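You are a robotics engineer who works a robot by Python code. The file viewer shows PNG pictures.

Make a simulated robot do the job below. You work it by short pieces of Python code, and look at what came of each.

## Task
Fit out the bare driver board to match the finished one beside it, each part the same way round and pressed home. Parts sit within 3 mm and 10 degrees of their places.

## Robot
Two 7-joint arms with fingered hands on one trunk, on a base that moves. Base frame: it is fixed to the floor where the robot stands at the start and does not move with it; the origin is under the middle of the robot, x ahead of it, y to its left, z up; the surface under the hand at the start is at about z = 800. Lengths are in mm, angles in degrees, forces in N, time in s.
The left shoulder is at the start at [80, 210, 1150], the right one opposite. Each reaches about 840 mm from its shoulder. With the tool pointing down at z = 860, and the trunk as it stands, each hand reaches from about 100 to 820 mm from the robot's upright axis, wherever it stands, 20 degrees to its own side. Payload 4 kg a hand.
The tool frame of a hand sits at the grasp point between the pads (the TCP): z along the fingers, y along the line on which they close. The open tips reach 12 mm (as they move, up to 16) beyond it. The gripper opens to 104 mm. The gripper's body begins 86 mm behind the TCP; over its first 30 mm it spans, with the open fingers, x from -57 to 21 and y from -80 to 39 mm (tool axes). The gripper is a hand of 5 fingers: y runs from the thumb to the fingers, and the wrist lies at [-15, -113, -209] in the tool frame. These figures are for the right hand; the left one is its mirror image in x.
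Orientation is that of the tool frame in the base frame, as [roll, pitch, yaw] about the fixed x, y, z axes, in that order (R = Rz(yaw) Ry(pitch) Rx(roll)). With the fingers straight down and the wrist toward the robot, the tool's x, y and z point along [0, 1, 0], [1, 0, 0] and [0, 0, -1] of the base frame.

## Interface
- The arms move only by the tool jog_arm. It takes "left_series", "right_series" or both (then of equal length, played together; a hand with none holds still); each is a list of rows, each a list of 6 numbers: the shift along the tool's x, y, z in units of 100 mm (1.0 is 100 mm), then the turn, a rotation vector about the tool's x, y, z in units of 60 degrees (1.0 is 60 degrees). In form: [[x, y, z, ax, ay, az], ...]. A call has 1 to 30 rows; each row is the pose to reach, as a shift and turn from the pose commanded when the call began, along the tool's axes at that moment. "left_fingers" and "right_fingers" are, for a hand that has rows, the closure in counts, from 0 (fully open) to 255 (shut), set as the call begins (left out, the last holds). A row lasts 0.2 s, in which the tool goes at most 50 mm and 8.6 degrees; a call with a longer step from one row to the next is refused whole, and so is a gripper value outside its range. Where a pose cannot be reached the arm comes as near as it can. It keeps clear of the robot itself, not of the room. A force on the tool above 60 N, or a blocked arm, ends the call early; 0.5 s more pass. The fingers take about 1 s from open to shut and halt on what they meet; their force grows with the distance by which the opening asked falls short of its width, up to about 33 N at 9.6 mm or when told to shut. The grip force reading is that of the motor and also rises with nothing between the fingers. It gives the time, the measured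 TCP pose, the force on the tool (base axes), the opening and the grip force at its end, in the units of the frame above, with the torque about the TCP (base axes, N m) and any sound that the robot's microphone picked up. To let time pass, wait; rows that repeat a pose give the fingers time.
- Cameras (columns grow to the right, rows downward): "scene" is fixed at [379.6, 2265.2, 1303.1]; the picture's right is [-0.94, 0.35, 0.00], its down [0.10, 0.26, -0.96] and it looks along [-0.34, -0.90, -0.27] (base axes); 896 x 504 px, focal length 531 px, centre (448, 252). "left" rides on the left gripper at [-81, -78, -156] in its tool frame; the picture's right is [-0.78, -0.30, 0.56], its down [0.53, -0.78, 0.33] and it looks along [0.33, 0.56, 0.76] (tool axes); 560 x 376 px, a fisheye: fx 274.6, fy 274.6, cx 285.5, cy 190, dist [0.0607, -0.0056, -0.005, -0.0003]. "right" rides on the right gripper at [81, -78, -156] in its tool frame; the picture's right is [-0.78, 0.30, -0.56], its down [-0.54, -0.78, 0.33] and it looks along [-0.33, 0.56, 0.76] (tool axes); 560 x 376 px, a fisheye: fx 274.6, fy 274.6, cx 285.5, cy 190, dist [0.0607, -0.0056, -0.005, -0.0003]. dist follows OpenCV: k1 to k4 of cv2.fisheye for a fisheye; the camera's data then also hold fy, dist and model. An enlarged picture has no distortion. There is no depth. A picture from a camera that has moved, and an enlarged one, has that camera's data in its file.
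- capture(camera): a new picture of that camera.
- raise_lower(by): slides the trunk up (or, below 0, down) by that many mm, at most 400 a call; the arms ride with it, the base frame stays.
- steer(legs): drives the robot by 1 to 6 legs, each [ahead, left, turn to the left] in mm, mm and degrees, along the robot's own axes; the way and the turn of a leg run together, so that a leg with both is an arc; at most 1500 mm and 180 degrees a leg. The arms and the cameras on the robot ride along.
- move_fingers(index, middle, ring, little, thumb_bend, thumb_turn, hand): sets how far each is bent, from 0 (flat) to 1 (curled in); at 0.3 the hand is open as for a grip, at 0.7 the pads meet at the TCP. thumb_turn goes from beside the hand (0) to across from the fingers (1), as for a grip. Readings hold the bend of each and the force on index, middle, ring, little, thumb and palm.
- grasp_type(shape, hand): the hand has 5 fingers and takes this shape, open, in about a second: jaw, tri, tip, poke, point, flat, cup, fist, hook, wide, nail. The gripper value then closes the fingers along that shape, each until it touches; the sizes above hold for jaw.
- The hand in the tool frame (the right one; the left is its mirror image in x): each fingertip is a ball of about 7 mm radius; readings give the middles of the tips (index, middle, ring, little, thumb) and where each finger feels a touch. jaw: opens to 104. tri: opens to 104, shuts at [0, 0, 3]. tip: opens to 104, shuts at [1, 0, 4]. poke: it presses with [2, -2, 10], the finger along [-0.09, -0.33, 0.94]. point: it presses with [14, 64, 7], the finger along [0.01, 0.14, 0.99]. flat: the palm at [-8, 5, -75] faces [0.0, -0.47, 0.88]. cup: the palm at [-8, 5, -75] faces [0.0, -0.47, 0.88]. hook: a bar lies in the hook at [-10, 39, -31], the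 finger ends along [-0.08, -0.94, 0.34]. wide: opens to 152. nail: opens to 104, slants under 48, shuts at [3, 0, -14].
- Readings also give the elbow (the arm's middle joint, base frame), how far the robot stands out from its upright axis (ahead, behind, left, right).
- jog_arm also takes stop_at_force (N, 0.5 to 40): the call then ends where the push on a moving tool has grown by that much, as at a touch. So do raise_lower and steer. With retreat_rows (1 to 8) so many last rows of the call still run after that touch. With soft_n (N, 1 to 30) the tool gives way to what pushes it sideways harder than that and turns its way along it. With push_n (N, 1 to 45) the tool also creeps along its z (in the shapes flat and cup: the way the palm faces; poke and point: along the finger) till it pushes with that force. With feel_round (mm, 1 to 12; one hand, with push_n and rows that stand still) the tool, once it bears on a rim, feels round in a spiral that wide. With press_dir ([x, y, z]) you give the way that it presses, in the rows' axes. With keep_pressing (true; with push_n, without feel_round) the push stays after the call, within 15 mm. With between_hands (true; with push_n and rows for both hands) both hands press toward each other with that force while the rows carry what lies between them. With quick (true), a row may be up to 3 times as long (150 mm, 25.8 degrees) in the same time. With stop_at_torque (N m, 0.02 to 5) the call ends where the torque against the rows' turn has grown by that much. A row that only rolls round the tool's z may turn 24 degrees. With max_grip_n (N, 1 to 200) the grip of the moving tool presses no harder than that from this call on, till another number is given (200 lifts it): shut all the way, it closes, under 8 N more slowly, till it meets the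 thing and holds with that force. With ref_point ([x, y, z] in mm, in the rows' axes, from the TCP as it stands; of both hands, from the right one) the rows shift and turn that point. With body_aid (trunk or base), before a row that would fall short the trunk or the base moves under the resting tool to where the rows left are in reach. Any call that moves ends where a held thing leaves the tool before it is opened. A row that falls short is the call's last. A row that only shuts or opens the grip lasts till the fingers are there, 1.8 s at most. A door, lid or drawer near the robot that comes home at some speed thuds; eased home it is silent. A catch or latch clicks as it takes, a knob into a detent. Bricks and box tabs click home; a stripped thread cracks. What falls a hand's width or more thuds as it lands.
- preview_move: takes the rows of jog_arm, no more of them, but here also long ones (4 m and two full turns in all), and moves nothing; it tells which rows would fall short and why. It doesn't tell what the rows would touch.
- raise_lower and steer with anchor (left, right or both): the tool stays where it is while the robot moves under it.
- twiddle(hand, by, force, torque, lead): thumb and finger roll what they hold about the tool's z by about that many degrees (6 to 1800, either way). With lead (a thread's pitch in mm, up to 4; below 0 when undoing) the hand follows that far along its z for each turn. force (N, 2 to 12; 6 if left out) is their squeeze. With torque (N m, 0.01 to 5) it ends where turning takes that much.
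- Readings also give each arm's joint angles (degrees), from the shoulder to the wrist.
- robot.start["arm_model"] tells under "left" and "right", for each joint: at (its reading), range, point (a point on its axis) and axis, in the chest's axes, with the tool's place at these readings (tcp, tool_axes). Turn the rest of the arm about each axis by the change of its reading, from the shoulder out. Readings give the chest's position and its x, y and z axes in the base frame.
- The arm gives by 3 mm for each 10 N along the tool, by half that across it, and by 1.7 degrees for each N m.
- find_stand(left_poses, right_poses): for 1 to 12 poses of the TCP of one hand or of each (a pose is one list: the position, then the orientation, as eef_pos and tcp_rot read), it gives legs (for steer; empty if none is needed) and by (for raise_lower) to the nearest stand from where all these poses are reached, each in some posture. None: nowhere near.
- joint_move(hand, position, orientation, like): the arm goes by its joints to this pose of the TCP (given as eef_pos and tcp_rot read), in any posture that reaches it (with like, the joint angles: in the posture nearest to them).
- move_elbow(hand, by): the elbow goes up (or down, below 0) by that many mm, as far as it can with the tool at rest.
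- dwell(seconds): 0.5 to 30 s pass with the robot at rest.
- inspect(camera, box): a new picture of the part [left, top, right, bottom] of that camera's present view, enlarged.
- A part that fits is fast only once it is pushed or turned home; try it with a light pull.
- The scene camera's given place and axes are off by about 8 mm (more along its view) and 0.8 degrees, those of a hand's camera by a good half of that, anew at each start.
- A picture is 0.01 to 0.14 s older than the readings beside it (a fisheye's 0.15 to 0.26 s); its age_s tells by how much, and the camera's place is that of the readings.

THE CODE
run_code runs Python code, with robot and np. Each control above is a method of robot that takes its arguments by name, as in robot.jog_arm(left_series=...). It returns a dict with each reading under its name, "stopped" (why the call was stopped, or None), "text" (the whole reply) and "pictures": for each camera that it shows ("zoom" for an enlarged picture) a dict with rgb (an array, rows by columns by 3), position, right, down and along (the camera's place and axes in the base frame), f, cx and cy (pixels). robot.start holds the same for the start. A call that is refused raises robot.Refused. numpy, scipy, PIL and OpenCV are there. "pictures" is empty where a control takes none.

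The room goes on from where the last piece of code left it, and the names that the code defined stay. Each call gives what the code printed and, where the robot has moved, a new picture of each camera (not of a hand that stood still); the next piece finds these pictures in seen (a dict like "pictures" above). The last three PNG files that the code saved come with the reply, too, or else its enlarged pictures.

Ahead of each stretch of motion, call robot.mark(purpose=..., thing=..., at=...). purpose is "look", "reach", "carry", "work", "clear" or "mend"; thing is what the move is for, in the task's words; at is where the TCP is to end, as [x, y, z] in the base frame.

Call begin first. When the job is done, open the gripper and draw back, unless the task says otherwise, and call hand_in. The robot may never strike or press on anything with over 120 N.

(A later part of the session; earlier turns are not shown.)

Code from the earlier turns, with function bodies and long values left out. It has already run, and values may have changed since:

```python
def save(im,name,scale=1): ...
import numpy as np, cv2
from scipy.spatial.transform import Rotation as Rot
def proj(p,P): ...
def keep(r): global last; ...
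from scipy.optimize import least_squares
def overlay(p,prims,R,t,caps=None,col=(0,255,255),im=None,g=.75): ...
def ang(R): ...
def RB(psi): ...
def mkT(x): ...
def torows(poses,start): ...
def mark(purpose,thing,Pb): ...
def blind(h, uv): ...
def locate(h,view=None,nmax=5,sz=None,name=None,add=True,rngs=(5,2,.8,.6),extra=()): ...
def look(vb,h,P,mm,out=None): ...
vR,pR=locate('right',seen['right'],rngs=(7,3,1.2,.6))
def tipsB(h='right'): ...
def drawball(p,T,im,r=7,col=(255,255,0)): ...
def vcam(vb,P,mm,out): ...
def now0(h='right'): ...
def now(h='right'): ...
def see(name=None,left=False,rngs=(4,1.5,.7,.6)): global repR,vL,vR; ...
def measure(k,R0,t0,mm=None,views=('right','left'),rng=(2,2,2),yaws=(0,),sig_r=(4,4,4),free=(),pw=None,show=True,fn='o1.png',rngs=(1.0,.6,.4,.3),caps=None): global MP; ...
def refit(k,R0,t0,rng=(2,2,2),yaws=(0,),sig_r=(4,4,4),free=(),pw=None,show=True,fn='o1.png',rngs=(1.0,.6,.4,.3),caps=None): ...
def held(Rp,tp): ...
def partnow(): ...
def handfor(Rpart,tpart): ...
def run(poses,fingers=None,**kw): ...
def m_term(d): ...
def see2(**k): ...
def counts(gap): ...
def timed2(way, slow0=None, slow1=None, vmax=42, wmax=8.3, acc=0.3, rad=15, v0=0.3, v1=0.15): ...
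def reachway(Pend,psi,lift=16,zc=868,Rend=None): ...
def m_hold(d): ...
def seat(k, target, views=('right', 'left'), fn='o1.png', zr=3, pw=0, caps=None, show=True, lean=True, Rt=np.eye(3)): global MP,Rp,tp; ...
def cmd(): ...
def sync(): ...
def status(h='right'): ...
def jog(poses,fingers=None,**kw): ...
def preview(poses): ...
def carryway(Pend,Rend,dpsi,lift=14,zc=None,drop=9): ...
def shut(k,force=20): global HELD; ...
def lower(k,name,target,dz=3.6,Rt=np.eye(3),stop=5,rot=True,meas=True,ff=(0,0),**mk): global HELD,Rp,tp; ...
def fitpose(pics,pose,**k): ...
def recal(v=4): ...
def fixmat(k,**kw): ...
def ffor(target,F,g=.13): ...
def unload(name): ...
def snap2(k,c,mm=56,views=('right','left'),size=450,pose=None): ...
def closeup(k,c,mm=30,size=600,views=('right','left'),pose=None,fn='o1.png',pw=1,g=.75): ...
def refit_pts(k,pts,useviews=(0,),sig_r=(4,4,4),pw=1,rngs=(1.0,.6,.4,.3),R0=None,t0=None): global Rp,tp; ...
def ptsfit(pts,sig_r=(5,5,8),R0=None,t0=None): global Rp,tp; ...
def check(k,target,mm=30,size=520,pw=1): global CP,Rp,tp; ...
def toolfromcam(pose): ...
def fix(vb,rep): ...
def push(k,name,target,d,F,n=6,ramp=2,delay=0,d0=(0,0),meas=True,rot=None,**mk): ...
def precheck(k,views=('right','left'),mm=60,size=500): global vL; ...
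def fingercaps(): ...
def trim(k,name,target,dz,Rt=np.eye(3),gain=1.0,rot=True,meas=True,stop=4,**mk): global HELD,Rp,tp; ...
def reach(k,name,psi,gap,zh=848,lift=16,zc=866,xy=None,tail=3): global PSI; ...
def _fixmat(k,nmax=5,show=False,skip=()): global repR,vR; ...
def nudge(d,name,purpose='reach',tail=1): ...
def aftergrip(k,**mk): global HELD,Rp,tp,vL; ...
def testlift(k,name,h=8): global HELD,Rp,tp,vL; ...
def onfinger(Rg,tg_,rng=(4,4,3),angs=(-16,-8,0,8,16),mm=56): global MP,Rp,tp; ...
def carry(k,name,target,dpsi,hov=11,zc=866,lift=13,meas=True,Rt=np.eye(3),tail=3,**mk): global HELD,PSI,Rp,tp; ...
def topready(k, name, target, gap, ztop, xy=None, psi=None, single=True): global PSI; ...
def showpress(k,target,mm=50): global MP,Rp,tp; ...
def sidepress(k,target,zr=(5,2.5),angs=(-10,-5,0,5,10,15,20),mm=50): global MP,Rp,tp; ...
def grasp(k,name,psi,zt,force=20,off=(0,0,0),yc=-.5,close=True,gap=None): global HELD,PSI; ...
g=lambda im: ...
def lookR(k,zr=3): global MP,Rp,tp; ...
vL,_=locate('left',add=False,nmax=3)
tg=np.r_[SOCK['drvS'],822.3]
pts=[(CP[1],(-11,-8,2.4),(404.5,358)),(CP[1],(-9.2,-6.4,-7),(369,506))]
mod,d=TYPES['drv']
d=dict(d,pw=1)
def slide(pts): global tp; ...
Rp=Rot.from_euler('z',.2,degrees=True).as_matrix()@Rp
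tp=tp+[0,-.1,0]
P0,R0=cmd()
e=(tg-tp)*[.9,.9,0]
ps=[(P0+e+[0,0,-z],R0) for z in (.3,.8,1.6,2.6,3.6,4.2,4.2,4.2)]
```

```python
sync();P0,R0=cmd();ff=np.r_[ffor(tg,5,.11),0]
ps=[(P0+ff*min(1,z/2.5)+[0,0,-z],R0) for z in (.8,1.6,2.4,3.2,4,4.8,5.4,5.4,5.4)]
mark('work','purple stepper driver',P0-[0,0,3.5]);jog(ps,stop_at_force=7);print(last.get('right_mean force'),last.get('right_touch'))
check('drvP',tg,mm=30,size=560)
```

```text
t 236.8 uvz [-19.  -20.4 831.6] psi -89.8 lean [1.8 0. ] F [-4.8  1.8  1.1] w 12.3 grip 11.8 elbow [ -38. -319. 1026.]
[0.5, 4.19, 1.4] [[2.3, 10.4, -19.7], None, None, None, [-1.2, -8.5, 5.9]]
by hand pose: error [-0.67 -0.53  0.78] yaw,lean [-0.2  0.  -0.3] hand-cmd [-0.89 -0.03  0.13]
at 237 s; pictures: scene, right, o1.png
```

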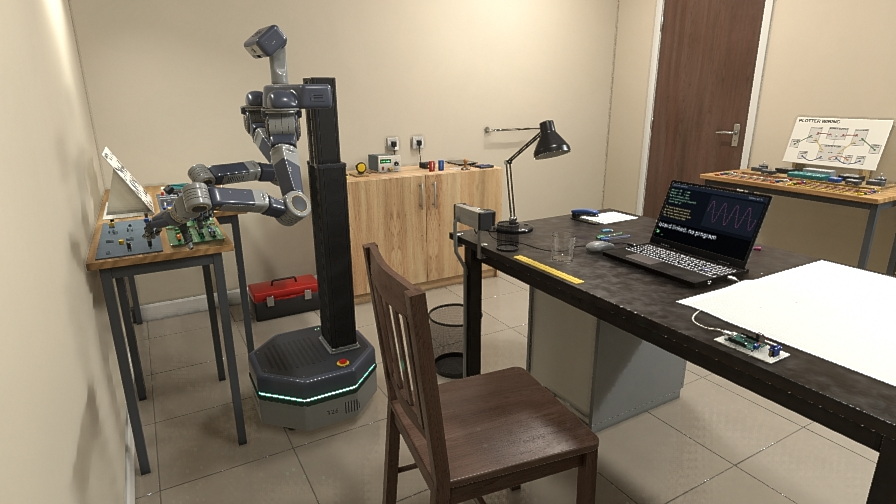

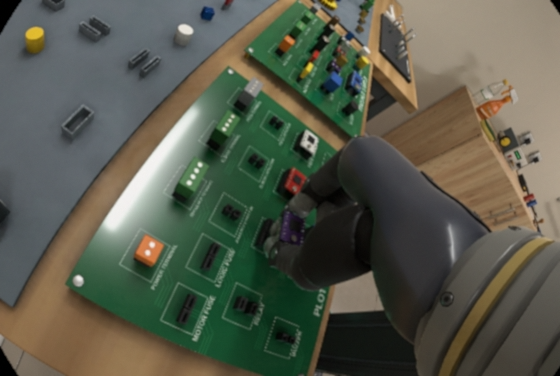

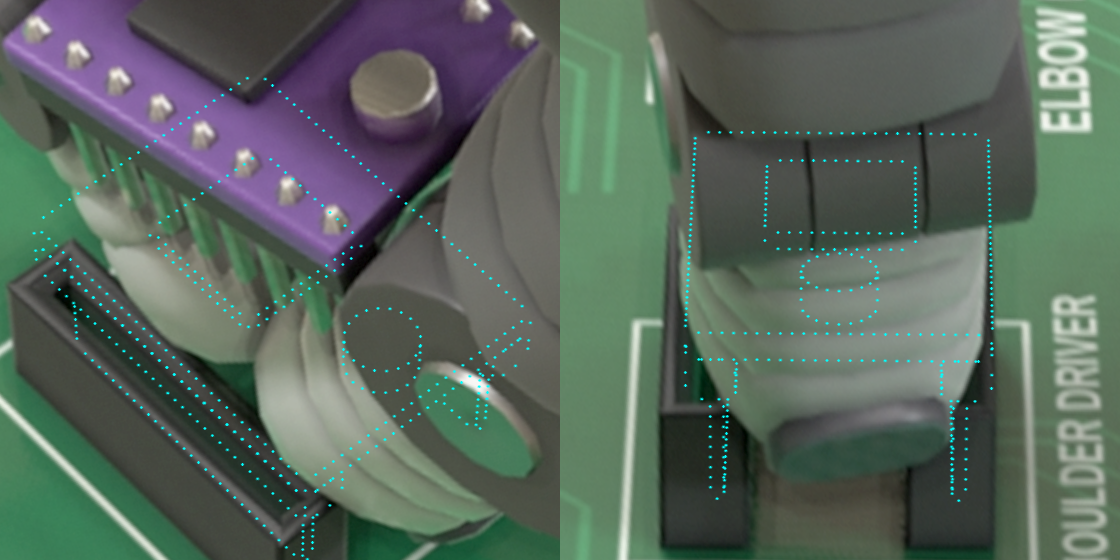

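```python
print(last['right_fingertips'],last['right_finger forces'],last['right_bend'],now()[0].round(1),tipsB()[[0,4]].round(1))
c=tg+[0,0,16]
a=look(vR,'right',c,70,700);b=look(vL,'left',c,70,700)
save(np.hstack([g(a['rgb']),g(b['rgb'])]),'o1.png')
s=robot.capture(camera='scene')['pictures']['scene'];z=robot.inspect(camera='scene',box=[150,195,230,255])['pictures']['zoom'];save(z['rgb'],'o2.png')
```

```text
[[2.1, 1.3, 0.2], [-7.9, -2.9, -59.2], [-24.6, -5.0, -65.3], [-37.2, -5.1, -71.2], [1.1, -10.4, 0.3]] [1.1, 0.1, 0.0, 0.1, 9.7, 0.0] [0.73, 1.0, 1.0, 1.0, 0.65, 1.0] [-20.5 -20.1 831.1] [[-19.2 -18.  830.9]
 [-30.9 -19.  830.5]]
at 237 s; pictures: o1.png, o2.png
```

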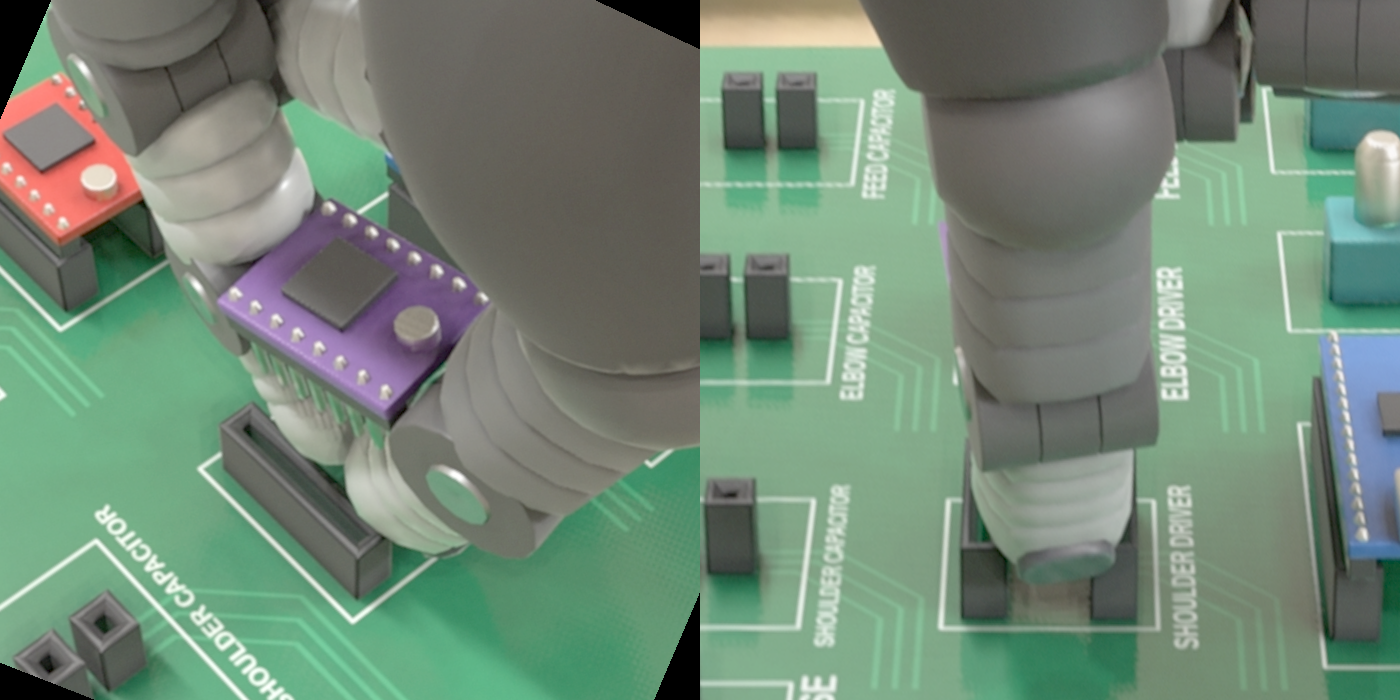

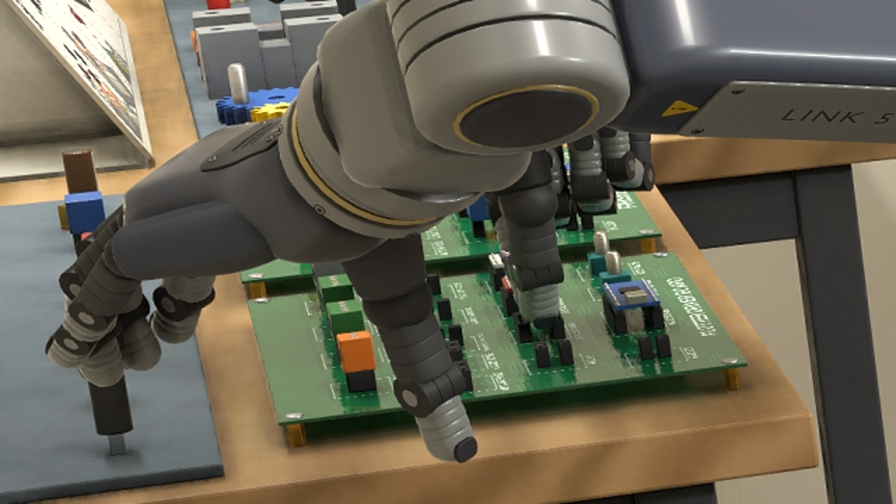

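```python
pts=[(a,(11,8,4),(220,293)),(a,(-11,8,4),(390,413)),(a,(11,-8,4),(325,197)),(a,(6,4,5),(284,285)),(a,(6,-4,5),(340,238)),(a,(-2,-4,5),(398,275)),(a,(-2,4,5),(341,325)),(b,(11,8,4),(240.5,225))]
ptsfit(pts,sig_r=(20,20,20),R0=np.eye(3),t0=tg+[0,0,22])
ptsfit(pts,sig_r=(20,20,20))
print('rel socket',(tp-tg).round(1))
save(np.hstack([overlay(q_,mod(d),Rp,tp,[]) for q_ in (a,b)]),'o1.png')
```

```text
at [-22.97 -17.14 846.12] yaw,lean [6.96 3.54 3.55] in hand [  2.96  -1.94 -15.09] err mm [-0.43  0.22 -0.02 -0.26  0.27 -0.08 -0.28  0.24 -0.24 -0.11  0.23  0.05
  0.29  0.28  0.32 -0.21]
at [-22.99 -17.13 846.15] yaw,lean [6.93 3.6  3.6 ] in hand [  2.97  -1.96 -15.12] err mm [-0.42  0.23 -0.02 -0.26  0.28 -0.08 -0.28  0.24 -0.24 -0.12  0.23  0.04
  0.29  0.28  0.31 -0.21]
rel socket [-3.   1.2 23.8]
at 237 s; pictures: o1.png
```

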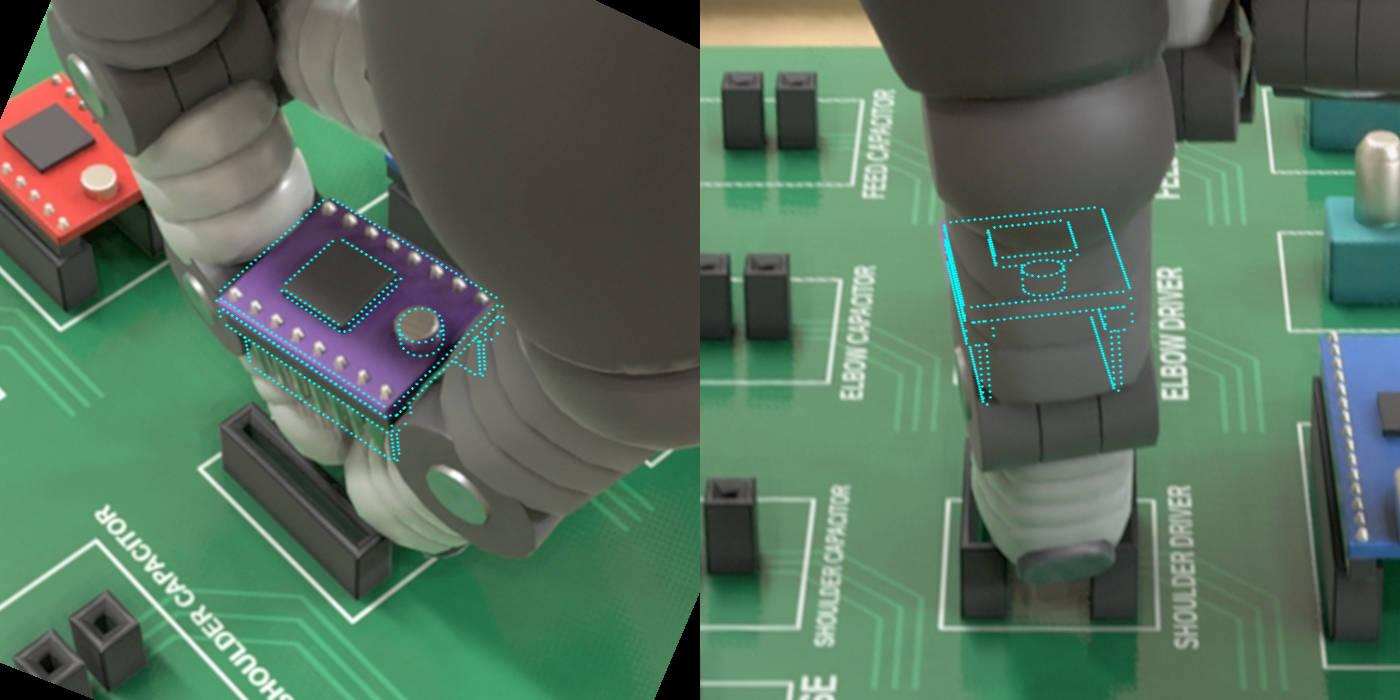

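```python
def vlook(mm=60,c=None):
    global a,b
    see2(left=True);c=tg+[0,0,14] if c is None else c
    a=look(vR,'right',c,mm,600);b=look(vL,'left',c,mm,600);save(np.hstack([g(a['rgb']),g(b['rgb'])]),'o1.png')
    print(now()[0].round(1),tipsB()[[0,4]].round(1),last.get('right_touch'),last['right_finger forces'],last['right_bend'])
sync();P0,R0=cmd();P1=P0+[.5,.3,1.3];mark('mend','purple stepper driver',P1)
jog([(P1,R0)]*4,counts(5));vlook()
```

```text
t 237.7 uvz [-20.4 -19.9 831.1] psi -89.7 lean [1.8 0. ] F [-4.  -0.2 -0.8] w 12.3 grip 11.5 elbow [ -38. -319. 1026.]
[-20.2 -19.9 831.1] [[-18.9 -17.8 830.9]
 [-30.6 -18.9 830.4]] [[0.8, 12.3, -19.5], None, None, None, [-1.7, -8.6, 6.4]] [1.2, 0.0, 0.1, 0.0, 8.9, 0.0] [0.73, 1.0, 1.0, 1.0, 0.65, 1.0]
at 238 s; pictures: scene, o1.png
```

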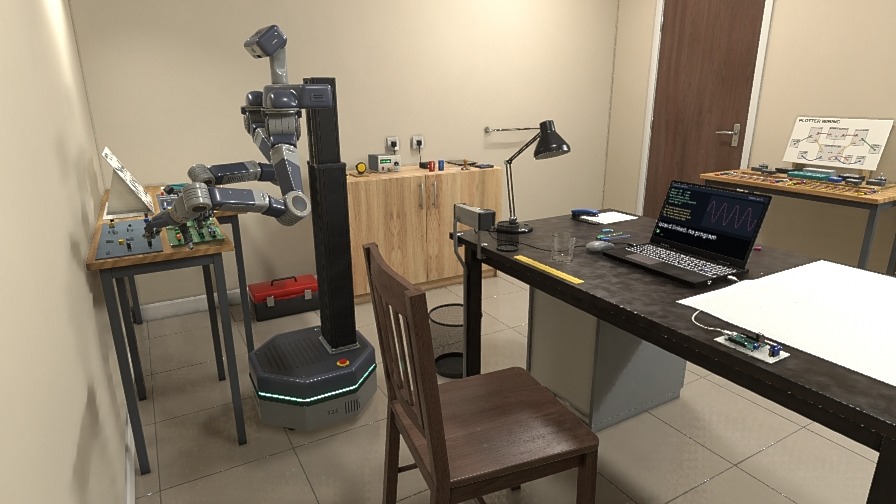

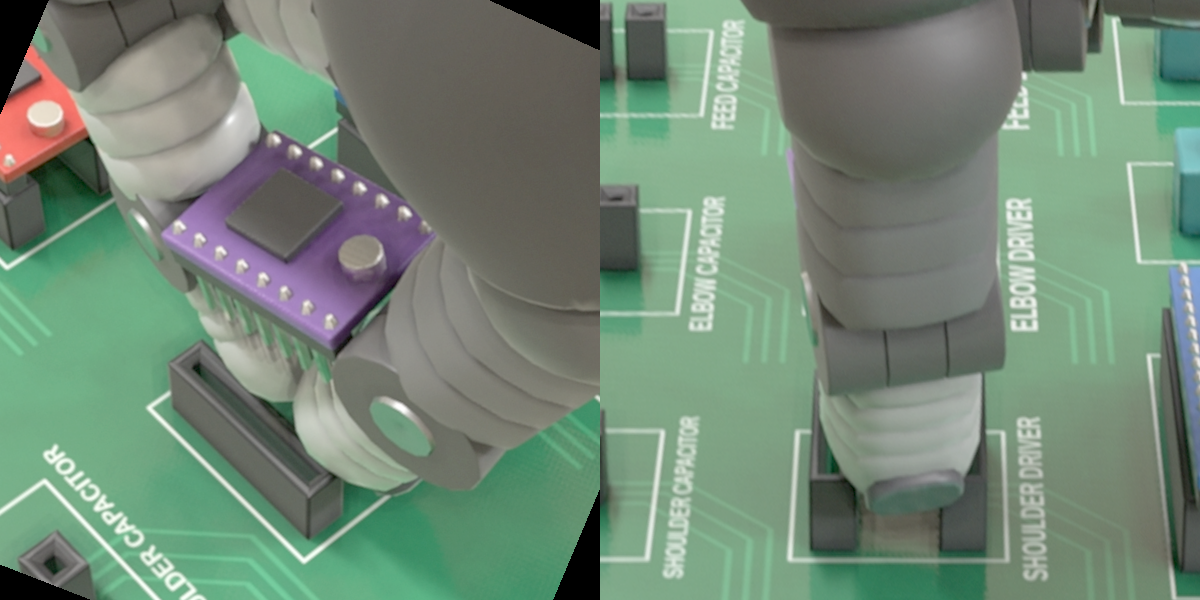

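```python
jog([(P1,R0)]*5,counts(12));vlook()
```

```text
t 240.1 uvz [-20.7 -18.9 831.8] psi -89.6 lean [1.7 0. ] F [-0.8  3.   0.2] w 9.7 grip 0.9 elbow [ -39. -319. 1025.]
[-21.1 -19.1 831.9] [[-12.5 -17.9 828.7]
 [-32.  -19.1 829.8]] [[-3.5, 9.7, 10.7], None, None, None, [-1.7, -11.8, 5.4]] [2.7, 0.0, 0.0, 0.0, 1.2, 0.0] [0.7, 0.96, 0.98, 0.98, 0.67, 1.0]
at 240 s; pictures: scene, o1.png
```

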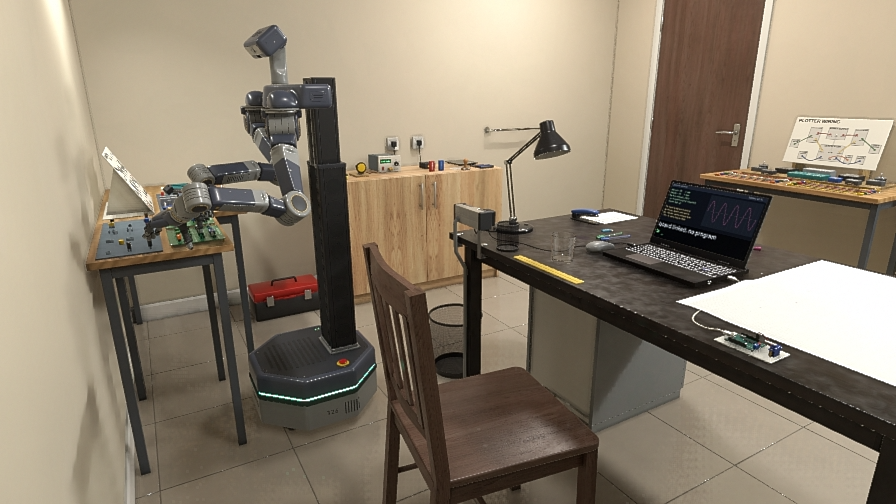

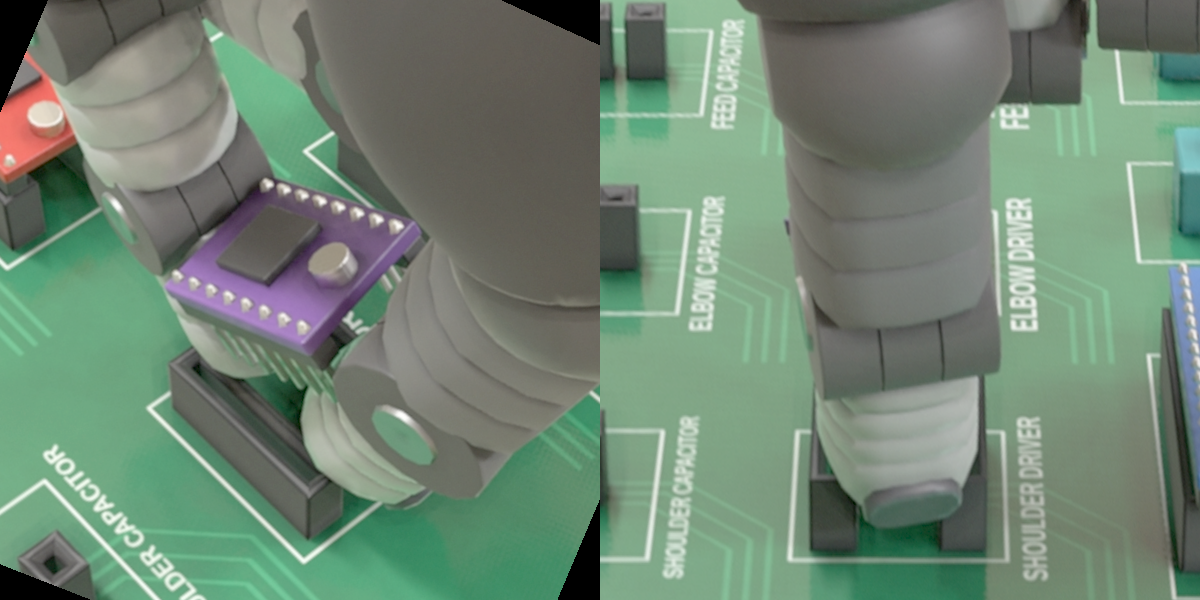

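```python
pts=[(a,(11,8,4),(164,279)),(a,(-11,8,4),(307,345)),(a,(-11,-8,4),(421,222)),(a,(11,-8,4),(264,179)),(a,(6,4,5),(217,257)),(a,(6,-4,5),(269,206)),(a,(-2,-4,5),(320,221)),(a,(-2,4,5),(267,277))]
for i in range(2): ptsfit(pts,sig_r=(30,30,30),R0=Rot.from_euler('y',25,degrees=True).as_matrix() if i==0 else Rp,t0=tg+[0,0,20] if i==0 else tp)
print('rel socket',(tp-tg).round(1))
for X in [(11,8,4),(11,8,0),(11,-8,0),(9.5,6.4,-7),(9.5,-6.4,-7),(-9.5,6.4,-7),(-9.5,-6.4,-7),(-11,0,0),(0,0,1.5)]: print(X,(Rp@np.array(X,float)+tp).round(1))
save(np.hstack([overlay(q_,mod(d),Rp,tp,[]) for q_ in (a,b)]),'o1.png')
```

```text
at [-21.47 -17.38 841.4 ] yaw,lean [ 4.53 23.11 10.2 ] in hand [ 1.76 -0.08 -9.53] err mm [-0.28  0.21  0.1  -0.42 -0.29  0.16  0.26 -0.38 -0.16  0.19 -0.02 -0.13
  0.26  0.17  0.13  0.2 ]
at [-21.49 -17.35 841.45] yaw,lean [ 4.52 23.12 10.19] in hand [ 1.79 -0.1  -9.58] err mm [-0.28  0.22  0.1  -0.42 -0.29  0.16  0.26 -0.38 -0.16  0.19 -0.02 -0.13
  0.26  0.17  0.13  0.2 ]
rel socket [-1.5  1.  19.1]
(11, 8, 4) [-11.   -8.  839.5]
(11, 8, 0) [-12.6  -8.7 835.9]
(11, -8, 0) [-10.4 -24.4 838. ]
(9.5, 6.4, -7) [-16.5 -11.6 830.4]
(9.5, -6.4, -7) [-14.7 -24.2 832.1]
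(-9.5, 6.4, -7) [-33.8 -13.  838.2]
(-9.5, -6.4, -7) [-32.  -25.6 839.9]
(-11, 0, 0) [-31.5 -18.1 846. ]
(0, 0, 1.5) [-20.9 -17.1 842.8]
at 240 s; pictures: o1.png
```

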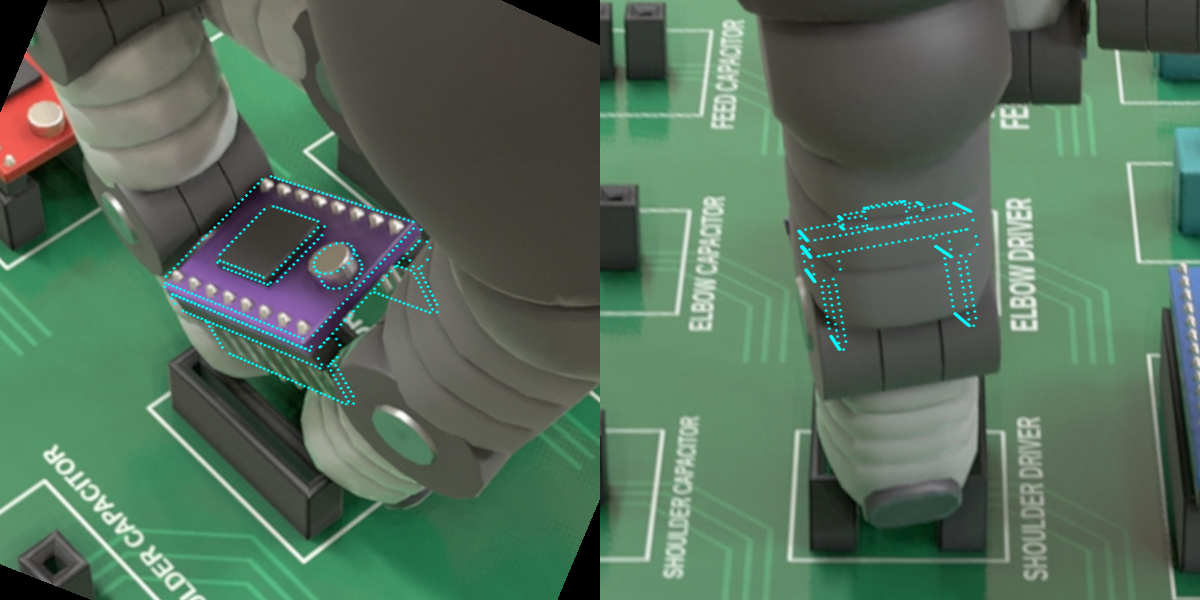

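```python
sync();P0,R0=cmd();c0=np.array([-17.,-18,829.])
def rotabout(P,R,c,rv,dp=(0,0,0)):
    Q=Rot.from_rotvec(np.radians(rv)).as_matrix();return c+Q@(P-c)+dp,Q@R
ps=[rotabout(P0,R0,c0,np.array([6,12,0])*s,np.array([0,0,1.4])*s) for s in (.2,.5,.8,1,1)]
mark('mend','purple stepper driver',ps[-1][0]);jog(ps);jog([ps[-1]]*5,counts(17));vlook()
```

```text
t 241.4 uvz [-18.  -20.2 834.1] psi -88.9 lean [-9.9  6.3] F [-0.2  3.1 -0.7] w 10.5 grip 0.6 elbow [ -26. -350. 1012.]
t 242.8 uvz [-18.5 -21.  833. ] psi -88.8 lean [-9.8  6.1] F [-1.   0.2  0.8] w 16.6 grip 0.0 elbow [ -26. -350. 1012.]
[-17.9 -20.8 834.4] [[ -3.5 -18.5 827.9]
 [-34.6 -20.8 833. ]] None [0.0, 0.1, 0.0, 0.0, 0.1, 0.0] [0.63, 0.93, 0.95, 0.96, 0.63, 1.0]
at 243 s; pictures: scene, right, o1.png
```

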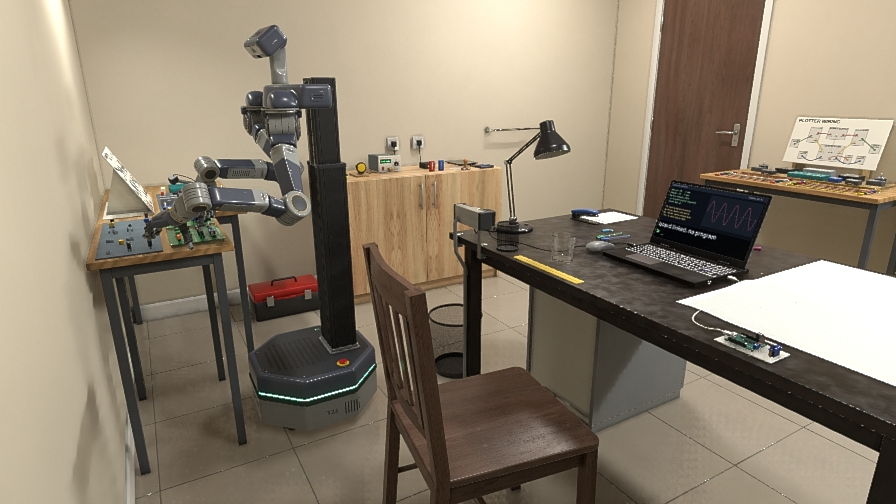

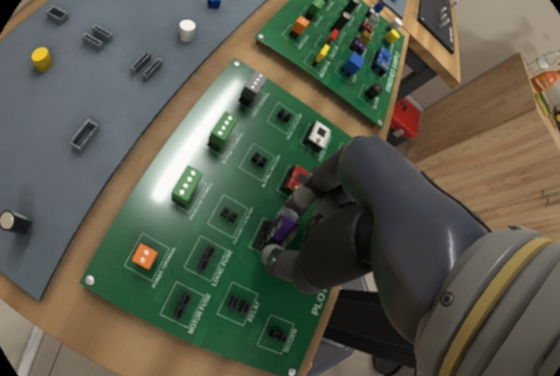

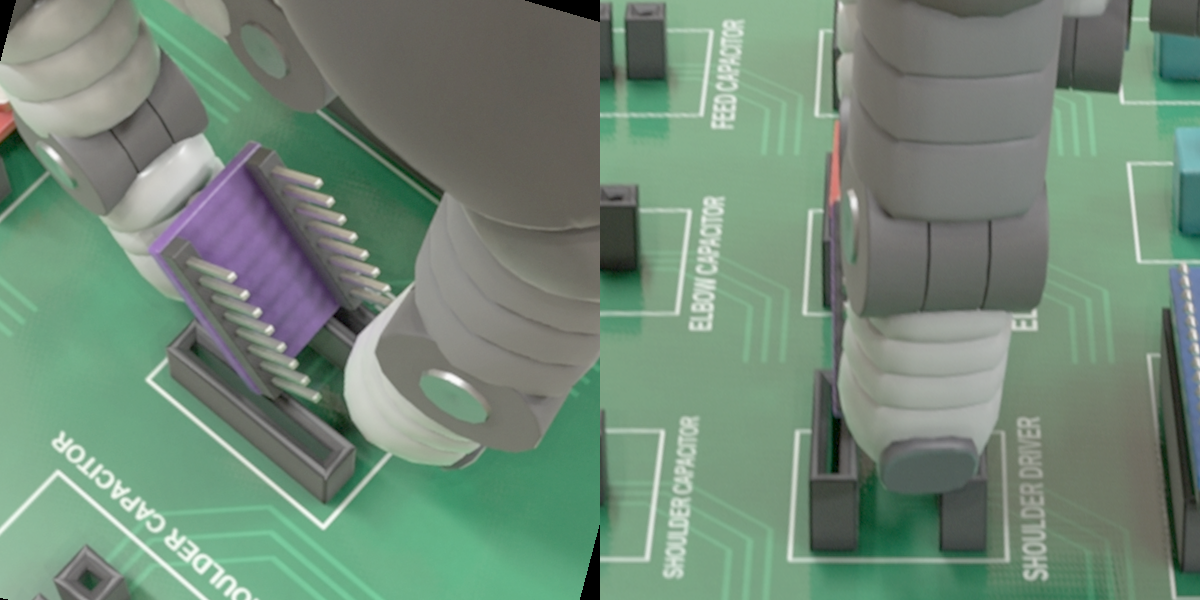

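```python
pts=[(a,(-11,8,4),(150,251)),(a,(-11,-8,4),(253,141)),(a,(-8.89,6.35,-7),(234,277)),(a,(8.89,6.35,-7),(318,398)),(a,(-8.89,-6.35,-7),(321,184)),(a,(3.81,-6.35,-7),(378,271)),(a,(11,8,2.4),(258,394)),(b,(11,8,2.4),(233,415)),(b,(-11,8,2.4),(230,207))]
for i in range(2): ptsfit(pts,sig_r=(30,30,30),R0=Rot.from_euler('y',115,degrees=True).as_matrix() if i==0 else Rp,t0=tg+[4,0,10] if i==0 else tp)
print('rel socket',(tp-tg).round(1));print(Rp.round(2),Rot.from_matrix(Rp).as_euler('YXZ',degrees=True).round(1))
def corners():
    for X in [(11,8,4),(11,-8,4),(11,8,0),(11,-8,0),(9.5,6.4,-7),(9.5,-6.4,-7),(-9.5,6.4,-7),(-9.5,-6.4,-7),(-11,0,4),(0,0,1.5)]: print(X,(Rp@np.array(X,float)+tp).round(1))
corners()
save(np.hstack([overlay(q_,mod(d),Rp,tp,[]) for q_ in (a,b)]),'o1.png')
```

```text
at [-15.58 -19.61 833.29] yaw,lean [-178.55   54.05    1.64] in hand [1.1  2.46 0.86] err mm [-0.19 -0.12 -0.12 -0.1   0.2   0.05  0.05 -0.19 -0.15  0.24 -0.29  0.32
  0.29  0.23  0.16  0.19  0.27 -0.4 ]
at [-15.58 -19.61 833.3 ] yaw,lean [-178.54   54.05    1.63] in hand [1.1  2.45 0.86] err mm [-0.19 -0.12 -0.12 -0.1   0.2   0.05  0.05 -0.19 -0.15  0.24 -0.29  0.32
  0.29  0.23  0.16  0.19  0.27 -0.4 ]
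rel socket [ 4.4 -1.3 11. ]
[[-0.59 -0.03  0.81]
 [-0.01  1.    0.03]
 [-0.81  0.   -0.59]] [125.9  -1.6  -0.9]
(11, 8, 4) [-19.  -11.7 822.1]
(11, -8, 4) [-18.5 -27.7 822. ]
(11, 8, 0) [-22.3 -11.8 824.4]
(11, -8, 0) [-21.8 -27.8 824.3]
(9.5, 6.4, -7) [-27.  -13.6 829.7]
(9.5, -6.4, -7) [-26.6 -26.3 829.7]
(-9.5, 6.4, -7) [-15.9 -13.3 845.1]
(-9.5, -6.4, -7) [-15.5 -26.1 845.1]
(-11, 0, 4) [ -5.9 -19.3 839.9]
(0, 0, 1.5) [-14.4 -19.6 832.4]
at 243 s; pictures: o1.png
```

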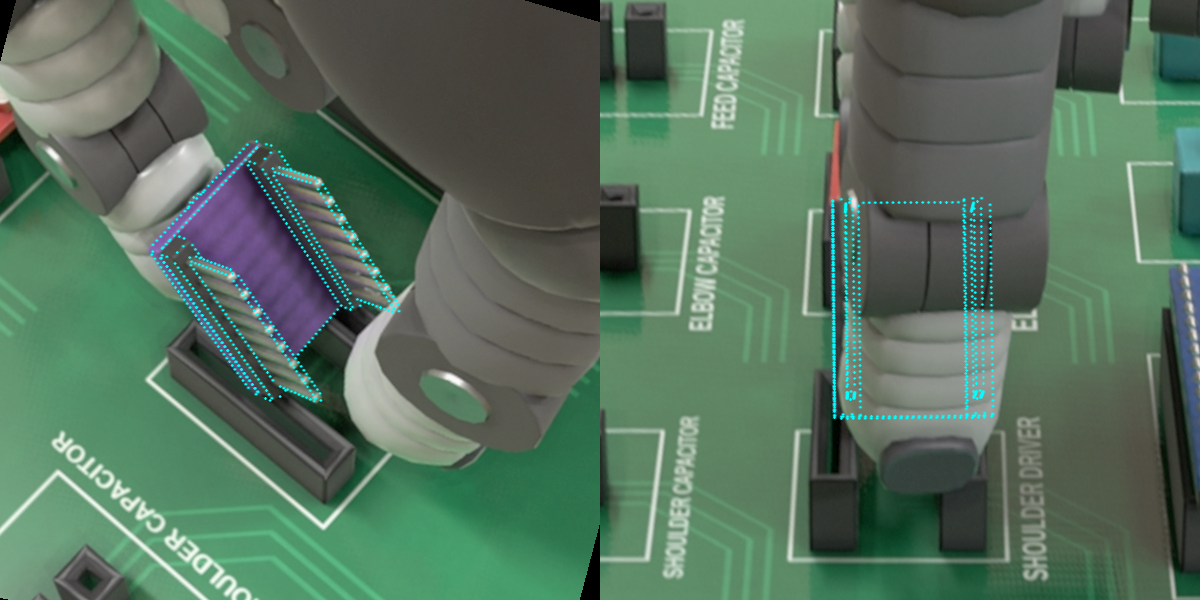

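```python
mark('mend','purple stepper driver',now()[0])
keep(robot.move_fingers(thumb_bend=.4,hand='right'));status();print(last['right_fingertips'],tipsB()[[0,4]].round(1))
vlook()
```

```text
t 244.0 uvz [-17.8 -20.7 834.4] psi -89.1 lean [-9.8  6.1] F [-0.3  0.1 -0.2] w 46.7 grip 0.0 elbow [ -26. -350. 1012.]
[[1.7, 15.3, 4.2], [-9.3, -3.1, -47.1], [-24.7, -6.8, -54.4], [-36.6, -8.5, -61.3], [-3.5, -45.6, 3.1]] [[ -3.5 -18.4 827.9]
 [-63.3 -24.6 838.7]]
[-17.8 -20.8 834.5] [[ -3.4 -18.4 827.9]
 [-63.3 -24.7 838.8]] None [0.0, 0.1, 0.1, 0.0, 0.1, 0.1] [0.63, 0.93, 0.95, 0.96, 0.41, 1.0]
at 244 s; pictures: scene, right, o1.png
```

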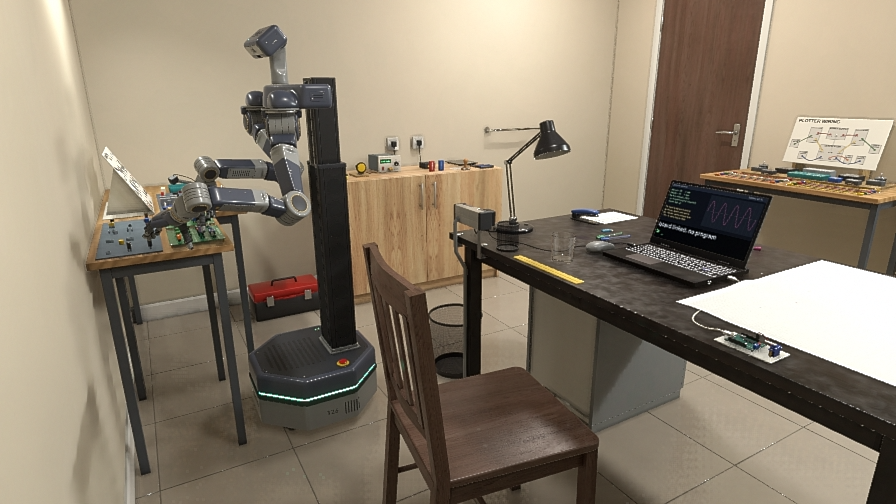

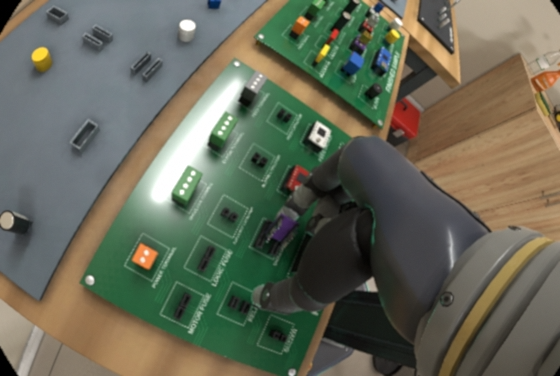

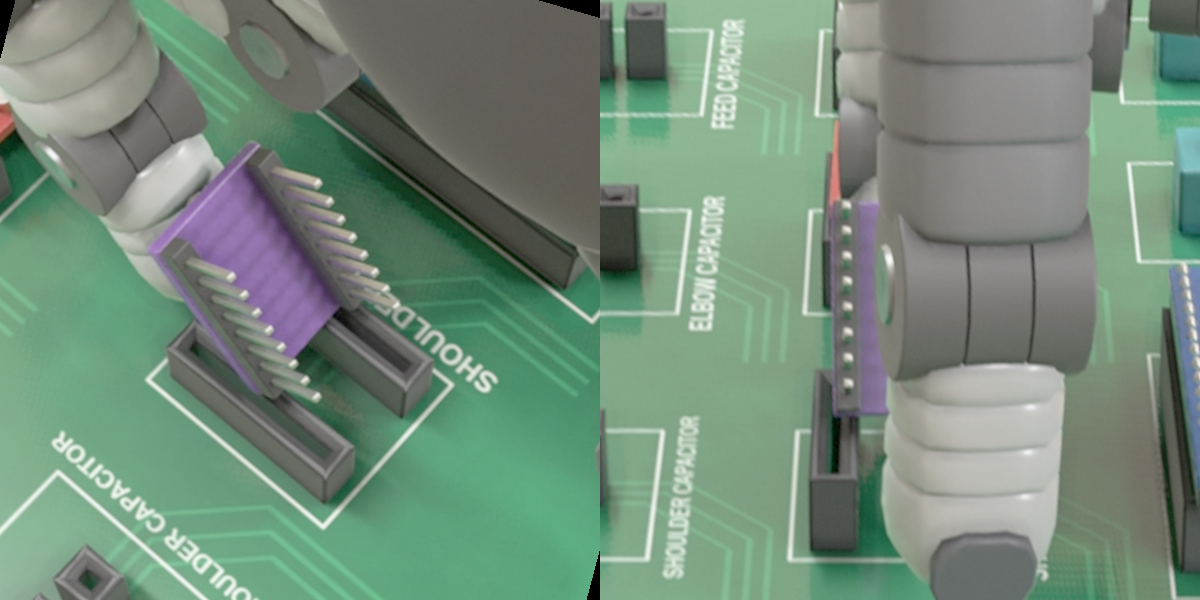

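```python
sync();P0,R0=cmd();ti=np.array(last['right_fingertips'][0]);R1=Rot.from_rotvec([0,np.radians(9),0]).as_matrix()@RB(-90)
def mixR(Ra,Rb,s): return Rot.from_rotvec(Rot.from_matrix(Rb@Ra.T).as_rotvec()*s).as_matrix()@Ra
path=[(-4.6,-18.6,828.8,.1),(-6.4,-18.8,830.6,.25),(-8.4,-19,833,.45),(-10.4,-19.2,835.6,.65),(-12.4,-19.3,837.8,.85),(-14,-19.3,839.2,1),(-14.6,-19.3,839.6,1)]
ps=[(np.array(p[:3])-mixR(R0,R1,p[3])@ti,mixR(R0,R1,p[3])) for p in path];ps+=[ps[-1]]*2
mark('mend','purple stepper driver',ps[-1][0]);jog(ps,stop_at_force=3);vlook(c=tg+[-5,0,10])
```

```text
t 245.9 uvz [-29.  -20.3 847.2] psi -90.4 lean [-9.3  0.1] F [ 0.6 -0.4 -0.1] w 47.2 grip 0.1 elbow [ -47. -330. 1033.]
[-29.1 -21.7 846.1] [[-14.7 -20.  839.5]
 [-74.6 -25.1 850.5]] None [0.0, 0.0, 0.1, 0.0, 0.0, 0.1] [0.63, 0.93, 0.95, 0.96, 0.41, 1.0]
at 246 s; pictures: scene, right, o1.png
```

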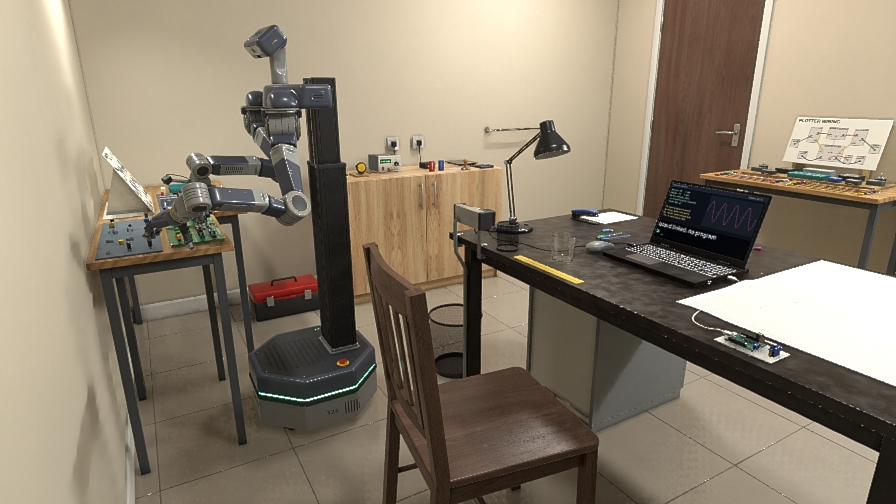

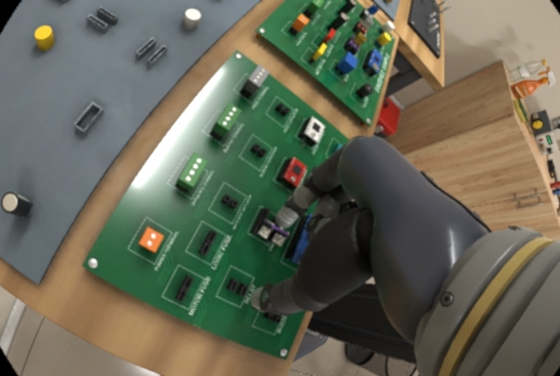

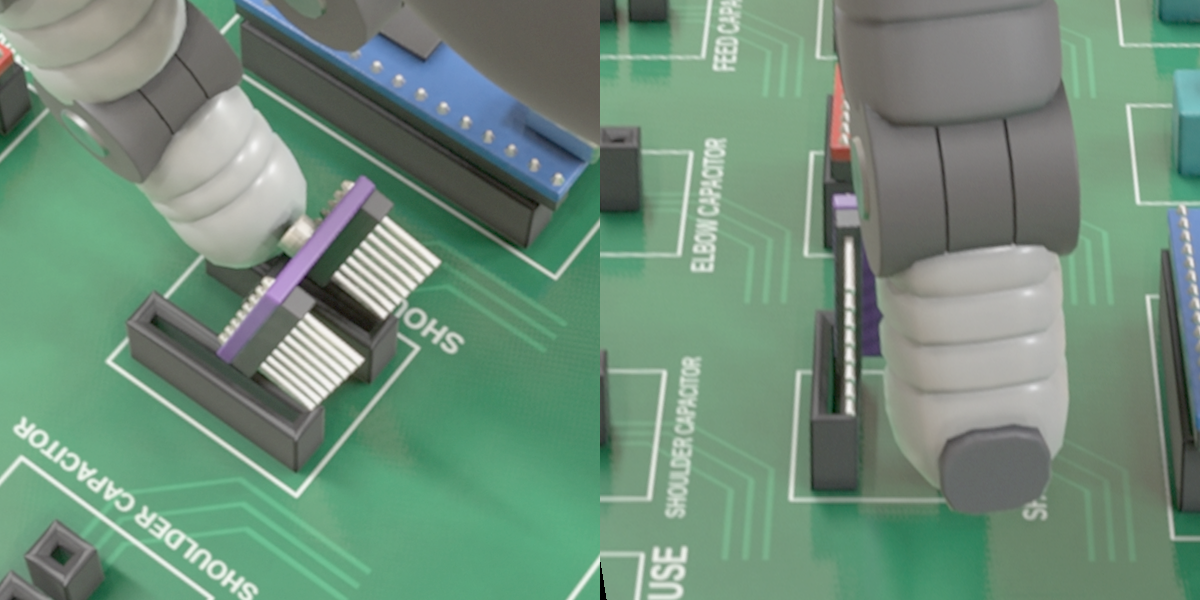

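```python
pts=[(a,(-11,8,4),(266,293)),(a,(-11,-8,4),(365,175)),(a,(11,8,4),(218,355)),(a,(-8.89,6.35,-7),(362,361)),(a,(8.89,6.35,-7),(310,409)),(a,(-8.89,-6.35,-7),(439,262)),(a,(8.89,-6.35,-7),(384,318)),(b,(-11,8,4),(234,195)),(b,(8.89,6.35,-7),(250,412))]
for i in range(2): ptsfit(pts,sig_r=(30,30,30),R0=Rot.from_euler('y',76,degrees=True).as_matrix() if i==0 else Rp,t0=tg+[-5,-1,10] if i==0 else tp)
print(Rot.from_matrix(Rp).as_euler('YXZ',degrees=True).round(1));corners()
save(np.hstack([overlay(q_,mod(d),Rp,tp,[]) for q_ in (a,b)]),'o1.png')
Ry=lambda a_:Rot.from_euler('y',a_,degrees=True).as_matrix()
sync();P0,R0=cmd();Pg=tp+[0,0,22]
for l0,l1 in ((38,-38),(46,-30),(55,-21)):
    w=timed2([(P0,R0),(P0+[4,0,22],R0,8),(Pg,Ry(l0)@RB(0),5),(Pg,Ry(l0)@RB(0))]);w2=[(Pg-[0,0,20],Ry(l0)@RB(0)),(Pg-[0,0,20],Ry(0)@RB(0)),(tg+[0,0,8],Ry(l1)@RB(0))]
    r=robot.preview_move(right_series=torows(w[::2]+w2,cmd()));print(l0,l1,r['text'][:400])
```

```text
at [-26.3  -19.79 832.98] yaw,lean [ 4.16 72.35  1.49] in hand [ 1.91  4.94 12.51] err mm [ 0.12 -0.03 -0.01 -0.07 -0.17  0.1  -0.02 -0.04  0.33 -0.21 -0.24  0.37
 -0.05  0.    0.06 -0.13  0.04  0.04]
at [-26.3  -19.79 832.98] yaw,lean [ 4.16 72.35  1.49] in hand [ 1.91  4.94 12.51] err mm [ 0.12 -0.03 -0.01 -0.07 -0.16  0.1  -0.02 -0.04  0.33 -0.21 -0.24  0.37
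 -0.04  0.    0.06 -0.13  0.04  0.04]
[72.4 -1.5  1.3]
(11, 8, 4) [-19.4 -11.4 823.8]
(11, -8, 4) [-18.9 -27.4 823.6]
(11, 8, 0) [-23.2 -11.6 822.6]
(11, -8, 0) [-22.7 -27.5 822.4]
(9.5, 6.4, -7) [-30.3 -13.4 821.9]
(9.5, -6.4, -7) [-29.9 -26.2 821.7]
(-9.5, 6.4, -7) [-36.  -13.8 840. ]
(-9.5, -6.4, -7) [-35.6 -26.6 839.8]
(-11, 0, 4) [-25.8 -19.9 844.7]
(0, 0, 1.5) [-24.9 -19.8 833.4]
38 -38 every row is in reach
right fingertips at the last pose, as now bent (base frame): [[609.0, 223.0, 824.0], [587.0, 243.0, 870.0], [585.0, 235.0, 887.0], [584.0, 230.0, 899.0], [550.0, 209.0, 828.0]]
46 -30 every row is in reach
right fingertips at the last pose, as now bent (base frame): [[609.0, 223.0, 824.0], [588.0, 237.0, 873.0], [586.0, 227.0, 888.0], [586.0, 221.0, 900.0], [550.0, 209.0, 827.0]]
55 -21 every row is in reach
right fingertips at the last pose, as now bent (base frame): [[609.0, 224.0, 824.0], [590.0, 230.0, 875.0], [588.0, 217.0, 888.0], [588.0, 209.0, 899.0], [550.0, 209.0, 827.0]]
at 246 s; pictures: scene, o1.png
```

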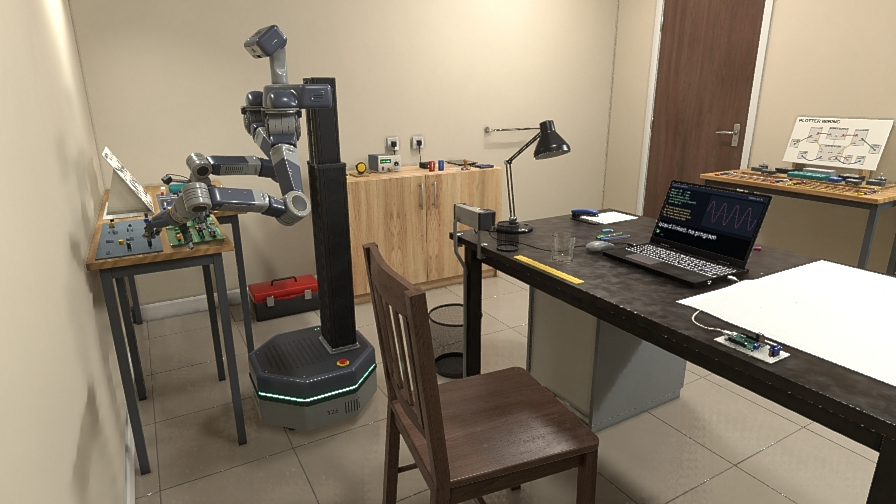

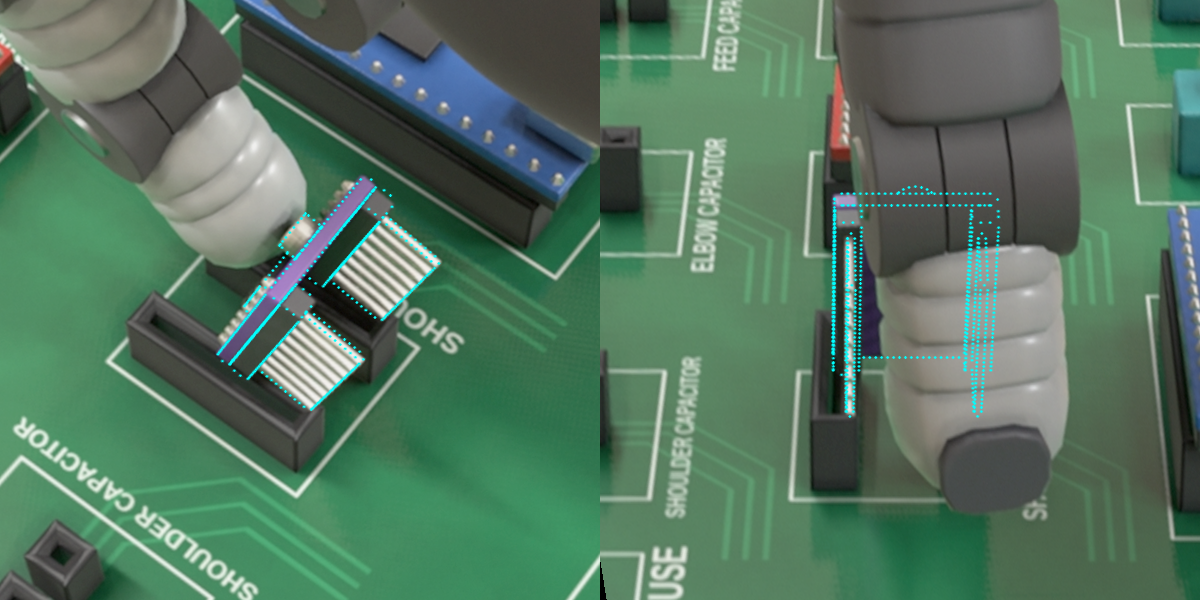

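```python
RP0,TP0=Rp.copy(),tp.copy();LEAN=42
Rg=Ry(LEAN)@RB(1.4);G=TP0+RP0@[-.3,0,3.3];Pg=G-Rg@[.25,-.3,3.8];Ph=Pg-Rg@[0,0,20]
sync();P0,R0=cmd();mark('mend','purple stepper driver',Ph)
A=P0+[7,0,20]
jog([(P0+[2.5,0,1.5],R0),(P0+[5,0,8],R0),(A,R0)])
ps=timed2([(A,R0),(np.r_[Ph[:2]+[2,0],872],mixR(R0,Rg,.7),8),(Ph+[4,0,6],Rg,3),(Ph,Rg)],v0=.6);ps+=[ps[-1]]*3;print(len(ps),preview(ps))
run(ps,counts(24));PSI=1.4
vlook(c=TP0+[2,0,4]);print('hand-asked',(now()[0]-Ph).round(2),last['right_fingertips'])
```

```text
t 246.9 uvz [-22.5 -22.2 865.6] psi -90.0 lean [-9.5  0.1] F [0.1 0.8 0.3] w 47.2 grip 0.0 elbow [ -45. -330. 1041.]
17 True
t 250.4 uvz [ -6.6 -19.7 851.4] psi 1.0 lean [-42.1  -0.1] F [ 0.3  0.8 -0.6] w 22.0 grip 0.0 elbow [ 367. -330.  932.]
[ -6.2 -17.7 851. ] [[-8.500e+00  3.000e-01  8.499e+02]
 [-7.500e+00 -3.710e+01  8.486e+02]] None [0.0, 0.0, 0.0, 0.0, 0.0, 0.0] [0.61, 0.93, 0.95, 0.96, 0.62, 1.0]
hand-asked [ 0.9   1.71 -0.83] [[0.6, 18.0, 2.2], [-8.5, -4.0, -46.8], [-24.7, -6.8, -54.4], [-35.9, -7.4, -61.3], [-0.2, -19.4, 2.7]]
at 250 s; pictures: scene, right, o1.png
```

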